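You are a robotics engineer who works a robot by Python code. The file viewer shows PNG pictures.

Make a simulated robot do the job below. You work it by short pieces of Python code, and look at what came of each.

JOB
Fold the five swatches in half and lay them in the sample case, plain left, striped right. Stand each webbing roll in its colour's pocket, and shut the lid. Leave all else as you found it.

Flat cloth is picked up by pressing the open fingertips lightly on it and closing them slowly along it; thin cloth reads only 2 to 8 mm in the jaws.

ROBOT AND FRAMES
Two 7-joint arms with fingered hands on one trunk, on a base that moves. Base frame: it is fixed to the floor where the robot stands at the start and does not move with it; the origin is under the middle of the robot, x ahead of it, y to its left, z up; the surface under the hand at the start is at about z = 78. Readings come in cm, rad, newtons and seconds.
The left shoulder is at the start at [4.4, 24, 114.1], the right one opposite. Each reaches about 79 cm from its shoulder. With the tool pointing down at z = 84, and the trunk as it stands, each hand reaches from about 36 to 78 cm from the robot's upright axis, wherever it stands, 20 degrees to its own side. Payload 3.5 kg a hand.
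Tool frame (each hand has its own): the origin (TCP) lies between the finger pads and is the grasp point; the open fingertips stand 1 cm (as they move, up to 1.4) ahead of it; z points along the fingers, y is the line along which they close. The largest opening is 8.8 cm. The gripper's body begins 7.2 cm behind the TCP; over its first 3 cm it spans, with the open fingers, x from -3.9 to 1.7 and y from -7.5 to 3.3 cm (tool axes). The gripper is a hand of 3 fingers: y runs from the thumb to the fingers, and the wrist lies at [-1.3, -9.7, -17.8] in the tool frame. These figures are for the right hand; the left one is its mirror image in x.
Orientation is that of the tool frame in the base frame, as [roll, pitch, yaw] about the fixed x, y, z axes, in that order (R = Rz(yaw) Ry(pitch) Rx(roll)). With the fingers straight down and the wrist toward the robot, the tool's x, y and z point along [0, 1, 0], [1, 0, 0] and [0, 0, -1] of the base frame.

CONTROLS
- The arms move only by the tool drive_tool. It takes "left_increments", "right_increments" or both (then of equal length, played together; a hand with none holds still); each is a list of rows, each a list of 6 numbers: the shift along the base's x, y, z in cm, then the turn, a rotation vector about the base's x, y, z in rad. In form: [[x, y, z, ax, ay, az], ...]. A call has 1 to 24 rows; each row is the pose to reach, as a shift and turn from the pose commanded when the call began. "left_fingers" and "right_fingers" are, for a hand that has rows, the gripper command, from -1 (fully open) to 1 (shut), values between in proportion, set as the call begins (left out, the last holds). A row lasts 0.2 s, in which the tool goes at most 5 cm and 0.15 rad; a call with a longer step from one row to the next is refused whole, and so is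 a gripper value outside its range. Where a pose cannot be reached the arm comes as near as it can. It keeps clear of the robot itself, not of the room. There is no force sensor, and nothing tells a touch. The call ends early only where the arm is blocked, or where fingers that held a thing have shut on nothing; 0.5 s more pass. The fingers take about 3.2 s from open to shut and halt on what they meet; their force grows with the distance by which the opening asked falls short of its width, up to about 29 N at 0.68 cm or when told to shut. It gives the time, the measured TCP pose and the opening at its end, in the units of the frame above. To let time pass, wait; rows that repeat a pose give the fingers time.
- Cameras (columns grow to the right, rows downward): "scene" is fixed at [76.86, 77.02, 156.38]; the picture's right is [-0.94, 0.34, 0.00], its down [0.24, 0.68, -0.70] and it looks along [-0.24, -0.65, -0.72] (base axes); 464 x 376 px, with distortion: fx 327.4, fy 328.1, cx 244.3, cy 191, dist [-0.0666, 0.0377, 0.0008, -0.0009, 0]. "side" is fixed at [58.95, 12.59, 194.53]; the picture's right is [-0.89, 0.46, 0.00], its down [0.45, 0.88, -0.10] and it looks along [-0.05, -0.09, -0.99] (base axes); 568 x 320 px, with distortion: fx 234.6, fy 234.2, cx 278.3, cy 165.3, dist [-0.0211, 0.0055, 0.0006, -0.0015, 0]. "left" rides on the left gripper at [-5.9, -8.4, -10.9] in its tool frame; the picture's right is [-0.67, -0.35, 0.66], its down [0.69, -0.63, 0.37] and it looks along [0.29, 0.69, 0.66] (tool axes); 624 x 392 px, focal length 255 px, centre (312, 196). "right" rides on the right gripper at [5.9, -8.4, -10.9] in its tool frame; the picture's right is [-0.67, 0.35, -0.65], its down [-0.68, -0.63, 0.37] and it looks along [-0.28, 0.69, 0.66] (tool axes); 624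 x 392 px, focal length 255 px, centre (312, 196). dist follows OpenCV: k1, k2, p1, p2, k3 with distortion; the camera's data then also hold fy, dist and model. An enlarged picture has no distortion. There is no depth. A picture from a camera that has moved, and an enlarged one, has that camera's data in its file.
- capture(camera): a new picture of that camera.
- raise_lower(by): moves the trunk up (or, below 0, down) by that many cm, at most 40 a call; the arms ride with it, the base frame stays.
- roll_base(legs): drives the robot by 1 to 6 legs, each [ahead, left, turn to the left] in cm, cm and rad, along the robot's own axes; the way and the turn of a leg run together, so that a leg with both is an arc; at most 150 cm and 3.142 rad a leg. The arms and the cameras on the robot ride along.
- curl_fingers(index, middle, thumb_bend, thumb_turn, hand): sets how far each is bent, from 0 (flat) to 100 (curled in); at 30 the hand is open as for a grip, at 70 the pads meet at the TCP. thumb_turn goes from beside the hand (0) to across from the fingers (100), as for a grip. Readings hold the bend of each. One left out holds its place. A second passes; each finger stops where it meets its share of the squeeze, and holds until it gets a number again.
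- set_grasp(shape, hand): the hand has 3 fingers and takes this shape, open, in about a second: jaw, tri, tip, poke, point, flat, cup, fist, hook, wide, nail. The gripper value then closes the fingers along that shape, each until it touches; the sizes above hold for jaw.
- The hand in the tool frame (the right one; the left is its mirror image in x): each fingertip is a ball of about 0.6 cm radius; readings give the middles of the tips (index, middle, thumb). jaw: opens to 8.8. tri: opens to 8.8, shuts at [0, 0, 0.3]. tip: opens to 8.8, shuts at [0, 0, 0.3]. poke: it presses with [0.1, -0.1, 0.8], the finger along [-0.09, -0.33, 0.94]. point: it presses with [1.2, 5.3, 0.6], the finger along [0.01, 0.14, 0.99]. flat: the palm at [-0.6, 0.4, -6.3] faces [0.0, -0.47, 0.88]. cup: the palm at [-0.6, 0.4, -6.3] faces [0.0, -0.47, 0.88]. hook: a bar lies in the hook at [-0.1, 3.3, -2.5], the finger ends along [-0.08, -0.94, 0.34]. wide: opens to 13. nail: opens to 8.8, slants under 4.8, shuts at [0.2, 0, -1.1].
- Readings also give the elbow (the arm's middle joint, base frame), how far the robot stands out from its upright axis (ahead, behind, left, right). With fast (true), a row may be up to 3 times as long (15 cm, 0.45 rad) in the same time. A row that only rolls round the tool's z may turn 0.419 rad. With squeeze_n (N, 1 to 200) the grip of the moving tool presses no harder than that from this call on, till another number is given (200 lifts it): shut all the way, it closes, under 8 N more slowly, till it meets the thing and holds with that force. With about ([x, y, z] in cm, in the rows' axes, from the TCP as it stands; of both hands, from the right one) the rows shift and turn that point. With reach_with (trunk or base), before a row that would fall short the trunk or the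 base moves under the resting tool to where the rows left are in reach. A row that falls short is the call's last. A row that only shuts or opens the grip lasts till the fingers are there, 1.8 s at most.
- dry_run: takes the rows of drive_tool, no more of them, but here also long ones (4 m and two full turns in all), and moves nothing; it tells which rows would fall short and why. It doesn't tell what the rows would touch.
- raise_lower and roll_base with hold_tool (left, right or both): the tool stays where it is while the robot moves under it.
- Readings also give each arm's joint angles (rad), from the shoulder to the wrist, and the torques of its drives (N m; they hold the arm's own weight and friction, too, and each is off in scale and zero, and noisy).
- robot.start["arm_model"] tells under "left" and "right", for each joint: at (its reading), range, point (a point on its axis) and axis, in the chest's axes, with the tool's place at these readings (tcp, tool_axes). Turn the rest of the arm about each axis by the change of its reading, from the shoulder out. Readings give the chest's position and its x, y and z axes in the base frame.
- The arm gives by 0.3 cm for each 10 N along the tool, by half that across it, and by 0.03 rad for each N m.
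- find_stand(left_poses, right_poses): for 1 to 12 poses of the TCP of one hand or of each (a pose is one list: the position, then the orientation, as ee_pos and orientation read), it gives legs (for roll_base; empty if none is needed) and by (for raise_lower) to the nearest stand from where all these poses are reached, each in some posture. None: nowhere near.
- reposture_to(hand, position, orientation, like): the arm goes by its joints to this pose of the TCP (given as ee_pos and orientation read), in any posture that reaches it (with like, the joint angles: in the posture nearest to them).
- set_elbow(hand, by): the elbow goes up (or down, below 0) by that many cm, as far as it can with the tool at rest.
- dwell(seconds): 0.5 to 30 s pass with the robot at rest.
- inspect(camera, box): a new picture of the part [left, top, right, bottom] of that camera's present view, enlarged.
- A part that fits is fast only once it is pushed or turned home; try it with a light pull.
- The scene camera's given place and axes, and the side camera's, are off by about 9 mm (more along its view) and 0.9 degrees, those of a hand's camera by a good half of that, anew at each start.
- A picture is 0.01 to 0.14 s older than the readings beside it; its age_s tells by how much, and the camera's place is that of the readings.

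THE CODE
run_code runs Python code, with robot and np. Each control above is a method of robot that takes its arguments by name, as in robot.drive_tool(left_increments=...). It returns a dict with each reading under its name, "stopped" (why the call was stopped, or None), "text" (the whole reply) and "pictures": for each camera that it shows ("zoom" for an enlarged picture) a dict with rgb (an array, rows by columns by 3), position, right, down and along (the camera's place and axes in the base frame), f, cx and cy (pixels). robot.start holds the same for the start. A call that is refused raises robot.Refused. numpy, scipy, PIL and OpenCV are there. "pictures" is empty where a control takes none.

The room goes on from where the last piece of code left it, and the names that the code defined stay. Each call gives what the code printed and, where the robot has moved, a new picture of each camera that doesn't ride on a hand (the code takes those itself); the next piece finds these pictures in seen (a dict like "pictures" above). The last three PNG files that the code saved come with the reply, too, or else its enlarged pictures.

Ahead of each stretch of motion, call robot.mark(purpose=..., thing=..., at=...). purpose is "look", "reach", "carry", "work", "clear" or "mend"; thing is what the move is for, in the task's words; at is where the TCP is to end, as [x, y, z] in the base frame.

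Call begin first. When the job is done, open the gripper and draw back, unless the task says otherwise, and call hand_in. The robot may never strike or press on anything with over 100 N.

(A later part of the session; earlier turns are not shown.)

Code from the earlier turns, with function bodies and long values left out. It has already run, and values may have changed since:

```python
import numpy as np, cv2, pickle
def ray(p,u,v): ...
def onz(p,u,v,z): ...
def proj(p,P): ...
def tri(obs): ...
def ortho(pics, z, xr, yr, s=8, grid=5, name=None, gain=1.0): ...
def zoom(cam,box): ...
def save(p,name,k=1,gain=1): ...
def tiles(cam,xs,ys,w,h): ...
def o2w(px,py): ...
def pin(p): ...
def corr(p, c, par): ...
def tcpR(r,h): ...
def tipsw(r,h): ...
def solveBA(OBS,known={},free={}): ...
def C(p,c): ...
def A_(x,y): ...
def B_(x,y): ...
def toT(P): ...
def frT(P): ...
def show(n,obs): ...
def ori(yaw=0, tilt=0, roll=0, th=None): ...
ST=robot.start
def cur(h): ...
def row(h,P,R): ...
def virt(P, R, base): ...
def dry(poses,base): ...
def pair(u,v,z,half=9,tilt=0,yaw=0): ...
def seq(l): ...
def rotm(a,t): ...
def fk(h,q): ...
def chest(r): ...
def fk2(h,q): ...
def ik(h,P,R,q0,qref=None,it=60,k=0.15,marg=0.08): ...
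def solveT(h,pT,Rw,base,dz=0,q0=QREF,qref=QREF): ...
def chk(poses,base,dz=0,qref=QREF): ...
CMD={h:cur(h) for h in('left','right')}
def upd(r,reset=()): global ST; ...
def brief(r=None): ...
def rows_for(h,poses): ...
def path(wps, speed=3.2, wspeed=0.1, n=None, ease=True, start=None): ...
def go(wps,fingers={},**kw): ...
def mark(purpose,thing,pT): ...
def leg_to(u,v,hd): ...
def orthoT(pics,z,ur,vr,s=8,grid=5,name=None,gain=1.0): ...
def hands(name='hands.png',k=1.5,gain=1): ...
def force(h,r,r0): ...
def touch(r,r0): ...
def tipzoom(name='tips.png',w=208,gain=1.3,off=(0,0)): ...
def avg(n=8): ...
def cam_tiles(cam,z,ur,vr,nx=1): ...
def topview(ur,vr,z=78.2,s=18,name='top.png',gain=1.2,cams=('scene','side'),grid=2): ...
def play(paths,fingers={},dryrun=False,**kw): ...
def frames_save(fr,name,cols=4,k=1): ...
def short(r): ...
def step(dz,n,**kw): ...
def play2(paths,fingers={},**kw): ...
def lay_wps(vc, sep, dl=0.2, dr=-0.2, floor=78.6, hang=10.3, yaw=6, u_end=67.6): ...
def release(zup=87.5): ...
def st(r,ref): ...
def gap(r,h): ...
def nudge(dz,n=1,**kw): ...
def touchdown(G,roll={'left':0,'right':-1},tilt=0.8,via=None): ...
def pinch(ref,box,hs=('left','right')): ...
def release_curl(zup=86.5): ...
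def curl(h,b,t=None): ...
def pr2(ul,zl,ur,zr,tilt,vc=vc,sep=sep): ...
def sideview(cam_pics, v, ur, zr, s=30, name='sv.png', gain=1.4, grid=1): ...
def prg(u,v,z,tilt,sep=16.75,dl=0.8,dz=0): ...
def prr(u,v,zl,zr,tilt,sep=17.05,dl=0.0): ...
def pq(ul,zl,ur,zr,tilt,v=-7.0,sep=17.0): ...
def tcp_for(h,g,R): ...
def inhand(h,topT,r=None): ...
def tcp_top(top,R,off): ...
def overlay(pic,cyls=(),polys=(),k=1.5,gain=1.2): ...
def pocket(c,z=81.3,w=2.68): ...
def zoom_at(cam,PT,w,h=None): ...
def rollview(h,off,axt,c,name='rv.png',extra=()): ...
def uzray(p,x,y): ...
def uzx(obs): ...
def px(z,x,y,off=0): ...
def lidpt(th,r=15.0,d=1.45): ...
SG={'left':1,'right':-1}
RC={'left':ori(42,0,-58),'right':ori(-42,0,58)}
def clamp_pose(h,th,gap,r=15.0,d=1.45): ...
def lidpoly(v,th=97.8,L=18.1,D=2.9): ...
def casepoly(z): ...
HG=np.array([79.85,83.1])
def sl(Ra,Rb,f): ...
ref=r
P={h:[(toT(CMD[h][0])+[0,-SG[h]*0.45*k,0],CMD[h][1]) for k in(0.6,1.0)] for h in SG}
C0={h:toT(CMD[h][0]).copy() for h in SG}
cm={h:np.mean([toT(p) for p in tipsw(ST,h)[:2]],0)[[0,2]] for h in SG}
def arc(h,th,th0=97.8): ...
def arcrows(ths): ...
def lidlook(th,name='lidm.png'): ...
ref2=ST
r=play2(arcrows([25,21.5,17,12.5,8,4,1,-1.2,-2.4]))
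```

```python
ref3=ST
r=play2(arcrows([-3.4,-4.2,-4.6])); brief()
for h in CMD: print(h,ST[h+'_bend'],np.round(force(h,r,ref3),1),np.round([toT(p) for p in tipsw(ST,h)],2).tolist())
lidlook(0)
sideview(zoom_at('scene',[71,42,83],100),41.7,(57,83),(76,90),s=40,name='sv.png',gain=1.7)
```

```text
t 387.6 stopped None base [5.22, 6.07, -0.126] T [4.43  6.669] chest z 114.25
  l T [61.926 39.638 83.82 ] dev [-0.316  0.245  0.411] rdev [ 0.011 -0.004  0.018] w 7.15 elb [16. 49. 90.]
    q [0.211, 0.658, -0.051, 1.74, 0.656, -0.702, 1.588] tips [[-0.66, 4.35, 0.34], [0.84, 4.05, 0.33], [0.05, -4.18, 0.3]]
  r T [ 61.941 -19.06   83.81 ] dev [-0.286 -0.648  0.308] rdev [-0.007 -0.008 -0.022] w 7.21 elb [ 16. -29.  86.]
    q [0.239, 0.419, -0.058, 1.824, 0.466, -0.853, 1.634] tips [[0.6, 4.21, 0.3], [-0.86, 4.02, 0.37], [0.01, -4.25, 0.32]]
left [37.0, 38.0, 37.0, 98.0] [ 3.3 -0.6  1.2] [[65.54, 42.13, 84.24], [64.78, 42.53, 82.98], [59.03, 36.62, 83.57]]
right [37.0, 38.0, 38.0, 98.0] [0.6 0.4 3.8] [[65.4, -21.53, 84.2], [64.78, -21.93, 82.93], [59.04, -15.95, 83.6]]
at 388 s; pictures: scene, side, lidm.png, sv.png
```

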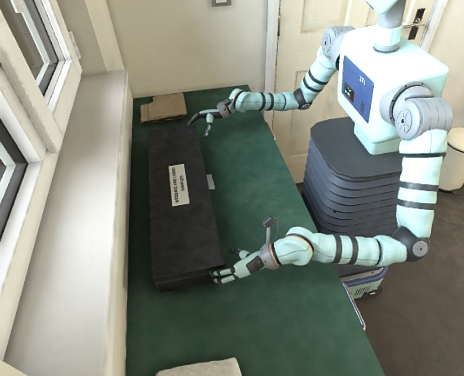

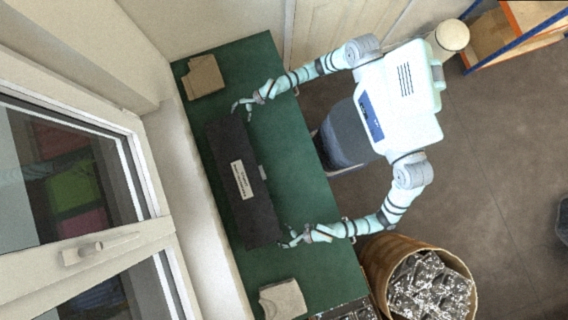

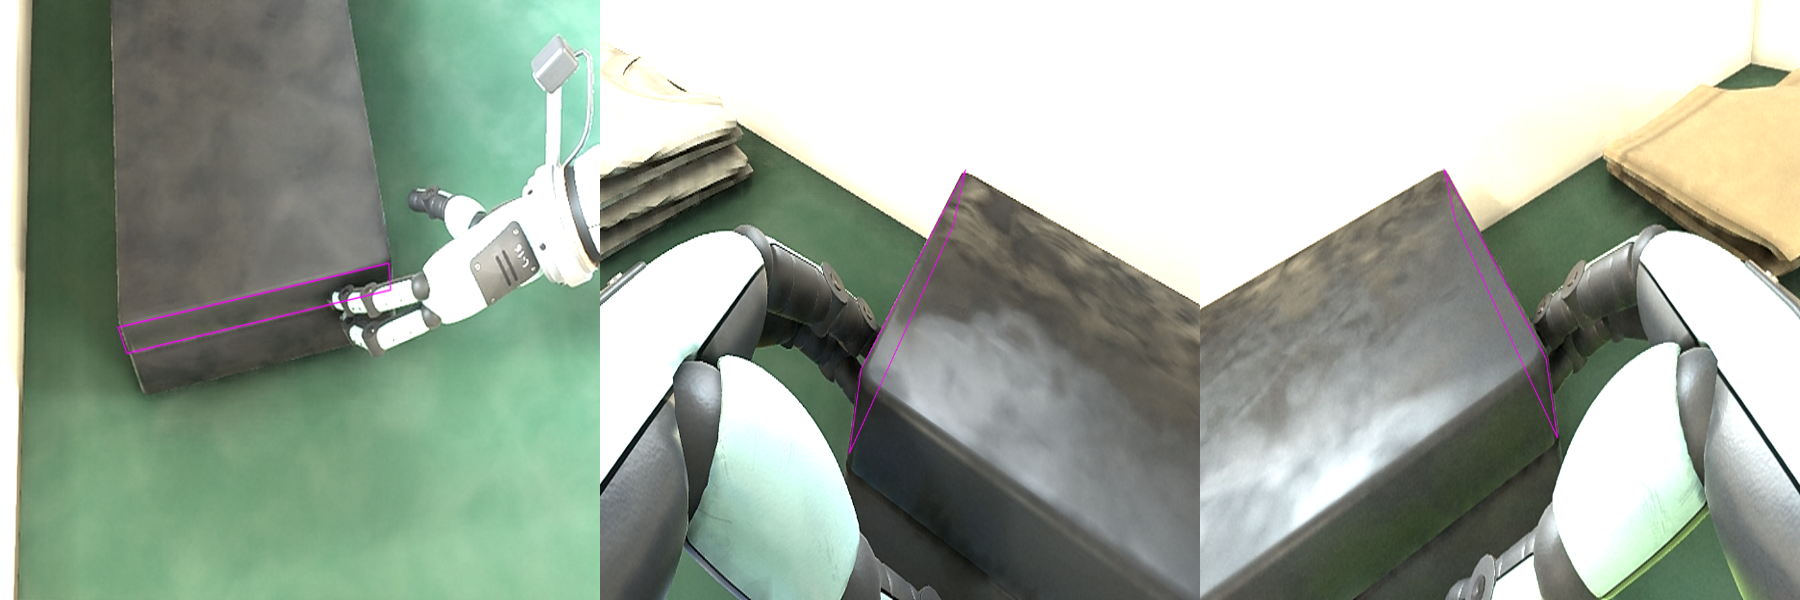

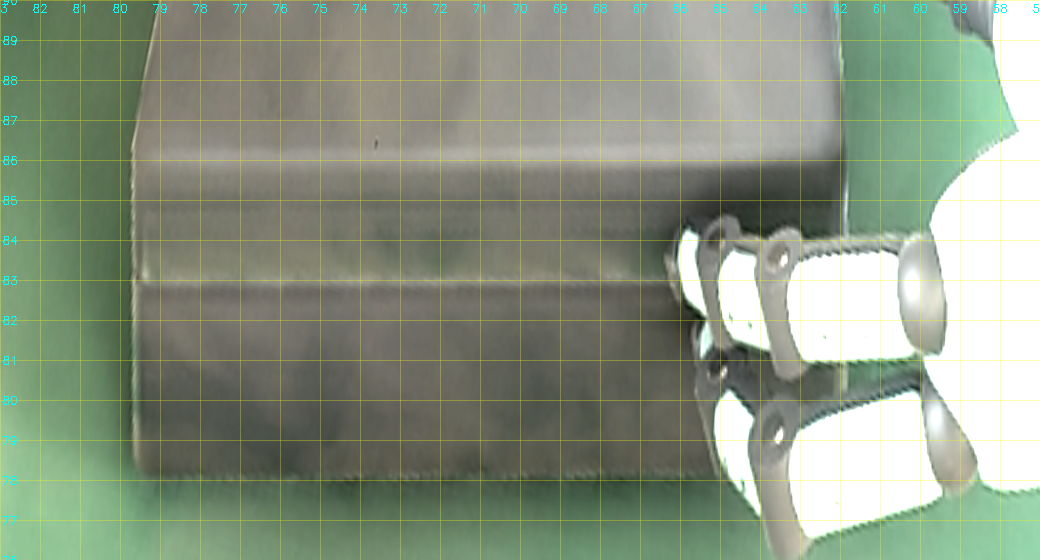

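```python
wp={h:[(toT(CMD[h][0])+[0,SG[h]*1.6,0.25],RC[h]),(toT(CMD[h][0])+[-2.5,SG[h]*3.0,2.0],RC[h]),(toT(CMD[h][0])+[-11,SG[h]*2.5,10],RC[h])] for h in SG}
P=path(wp,speed=2.2); print(len(P['left']),play(P,dryrun=True)['text'][:60])
mark('clear','lid of the sample case',wp['left'][-1][0])
r=play2(P,{'left':-1,'right':-1}); brief()
sideview(zoom_at('scene',[71,42,83],100),41.7,(57,83),(76,90),s=40,name='sv.png',gain=1.7)
hands(gain=1.1)
a=robot.capture(camera='side')['pictures']['side']; b=robot.capture(camera='scene')['pictures']['scene']
s0=robot.start['pictures']
save(np.vstack([np.hstack([s0['side']['rgb'],a['rgb']]),np.pad(np.hstack([s0['scene']['rgb'],b['rgb']]),((0,0),(0,208),(0,0)))]),'cmp.png',1.6)
```

```text
11 every row is in reach
left fingertips at the last pose, as n
t 390.3 stopped None base [5.22, 6.07, -0.126] T [4.43  6.669] chest z 114.23
  l T [51.194 41.738 93.56 ] dev [-0.048 -0.155  0.151] rdev [0.007 0.004 0.   ] w 8.25 elb [ 6. 55. 96.]
    q [-0.138, 0.895, 0.216, 2.236, 0.878, -0.899, 1.801] tips [[-0.59, 4.96, 0.21], [0.91, 5.09, 0.29], [0.01, -4.96, 0.15]]
  r T [ 51.205 -21.052  93.52 ] dev [-0.022 -0.14   0.018] rdev [-0.003 -0.002 -0.003] w 12.9 elb [  9. -35.  89.]
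    q [0.0, 0.599, 0.106, 2.365, 0.742, -1.208, 1.843] tips [[0.67, 7.02, -1.27], [-0.91, 7.04, -1.04], [0.07, -7.05, -1.29]]
at 390 s; pictures: scene, side, sv.png, hands.png, cmp.png
```

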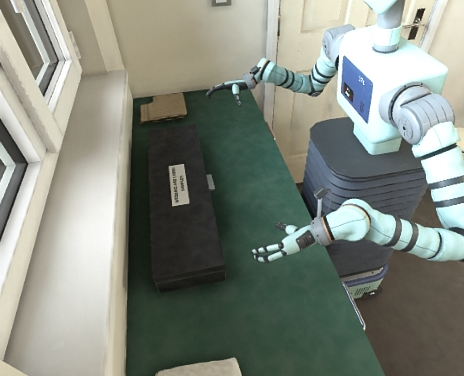

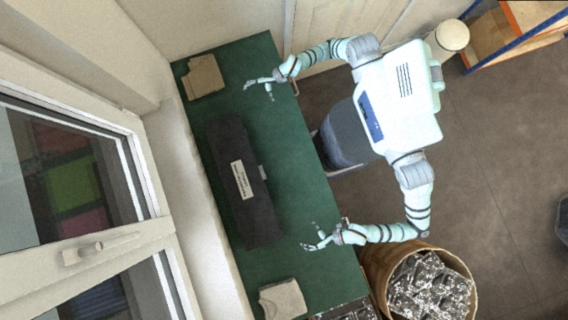

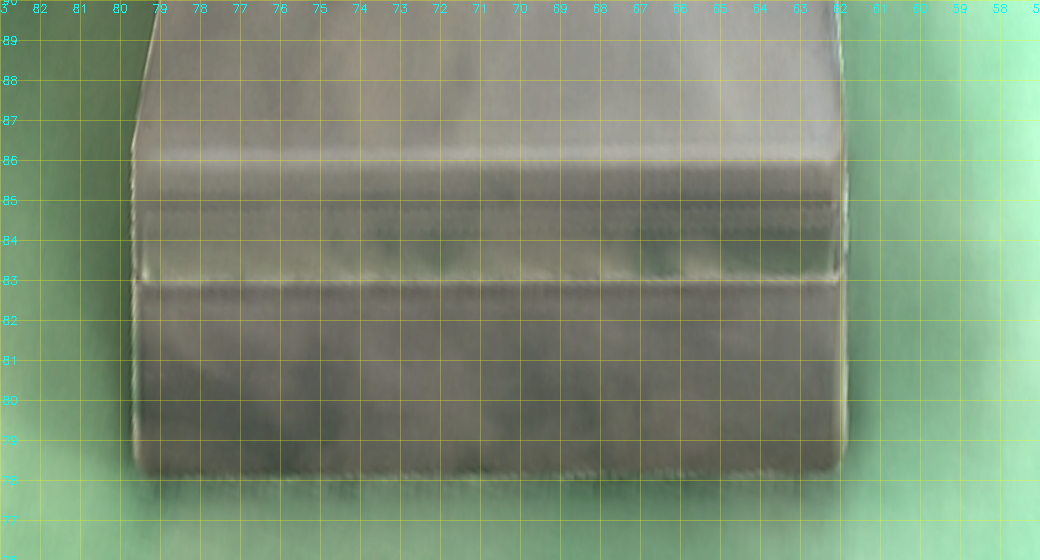

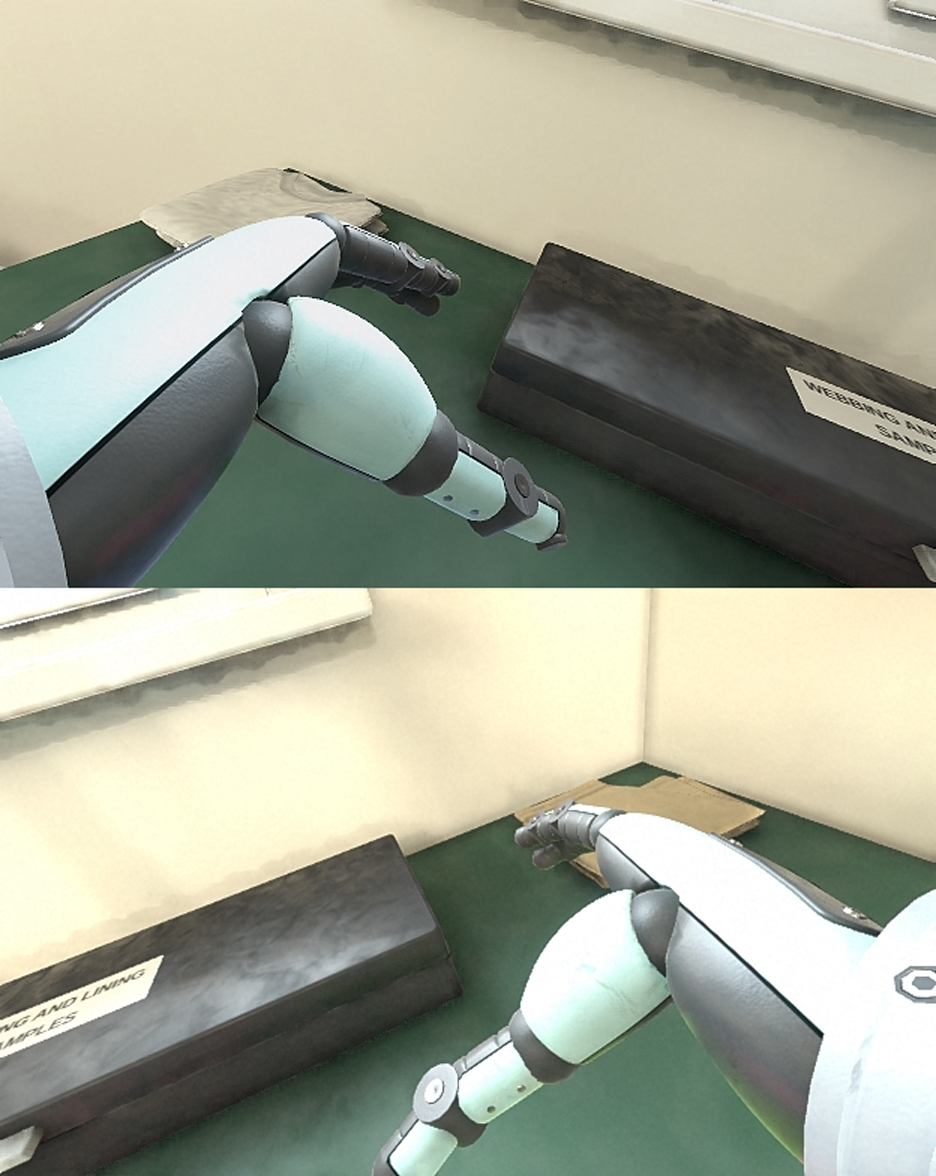

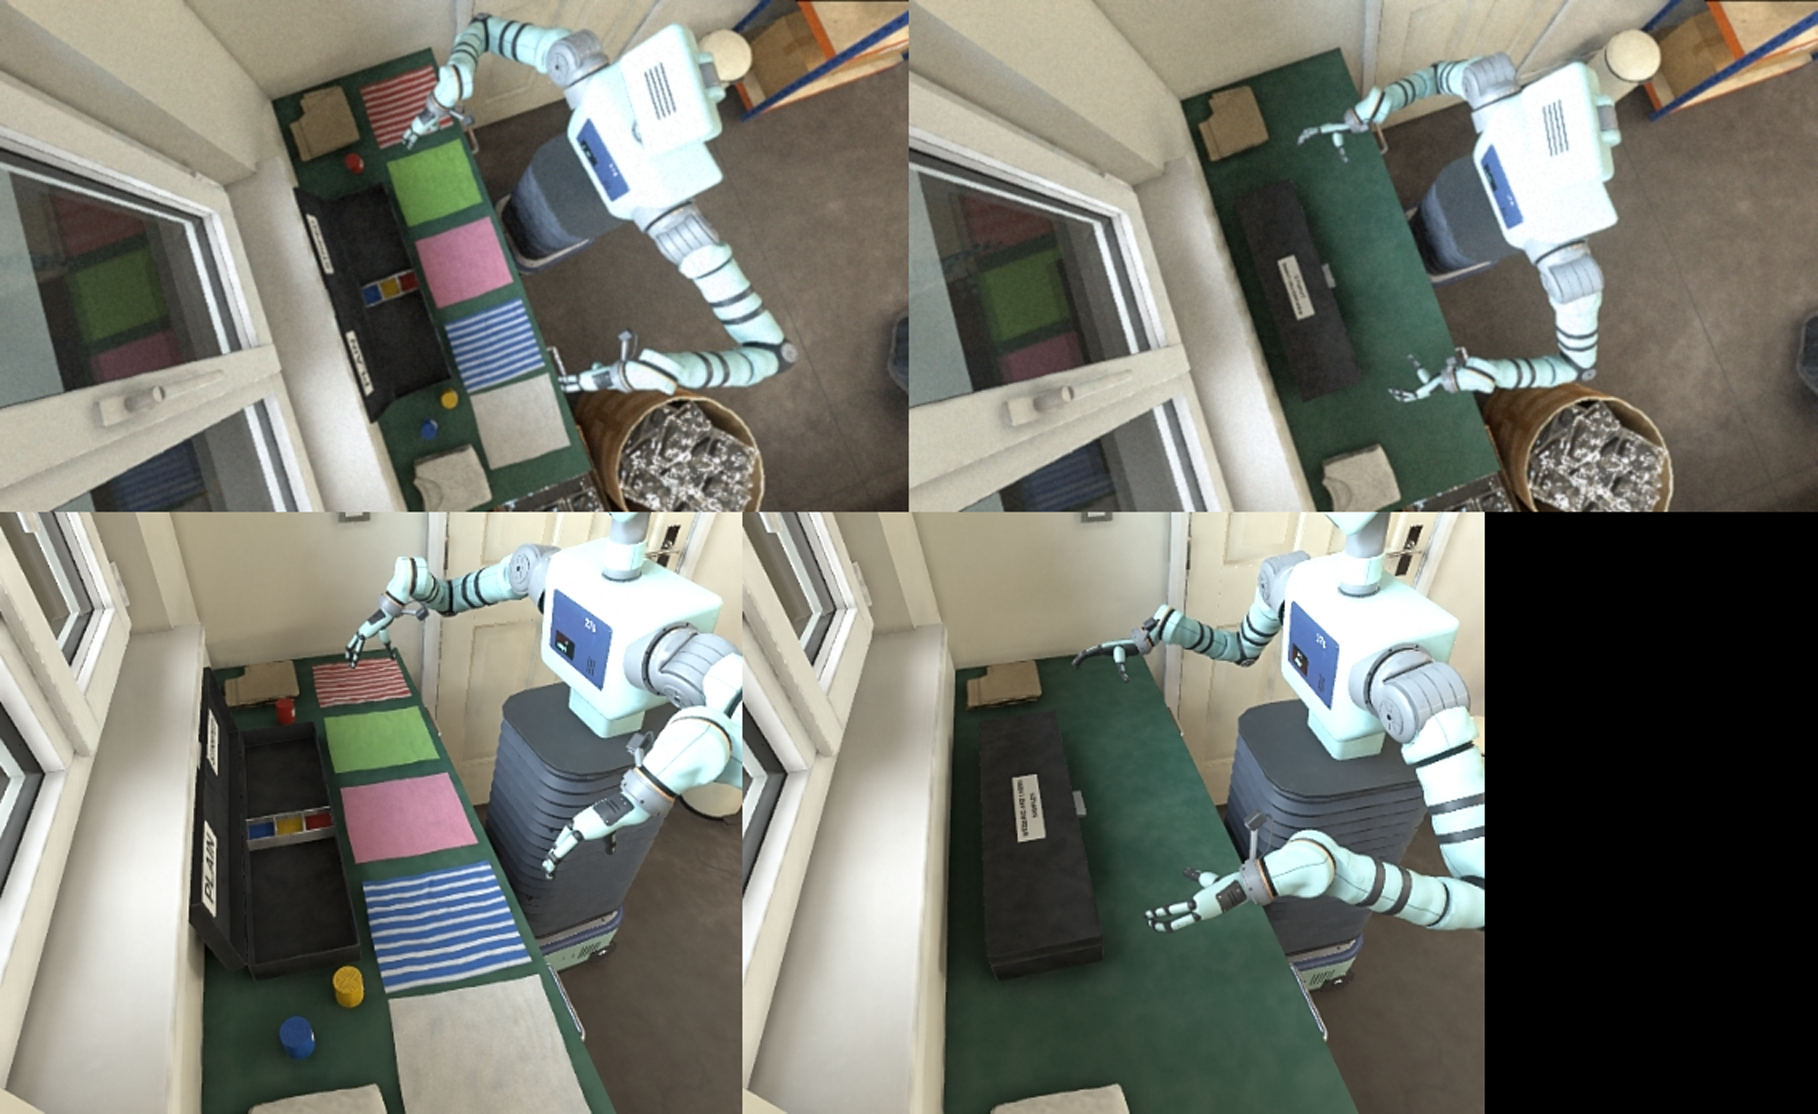

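Request:
hand_in()

```text
Handed in.
```

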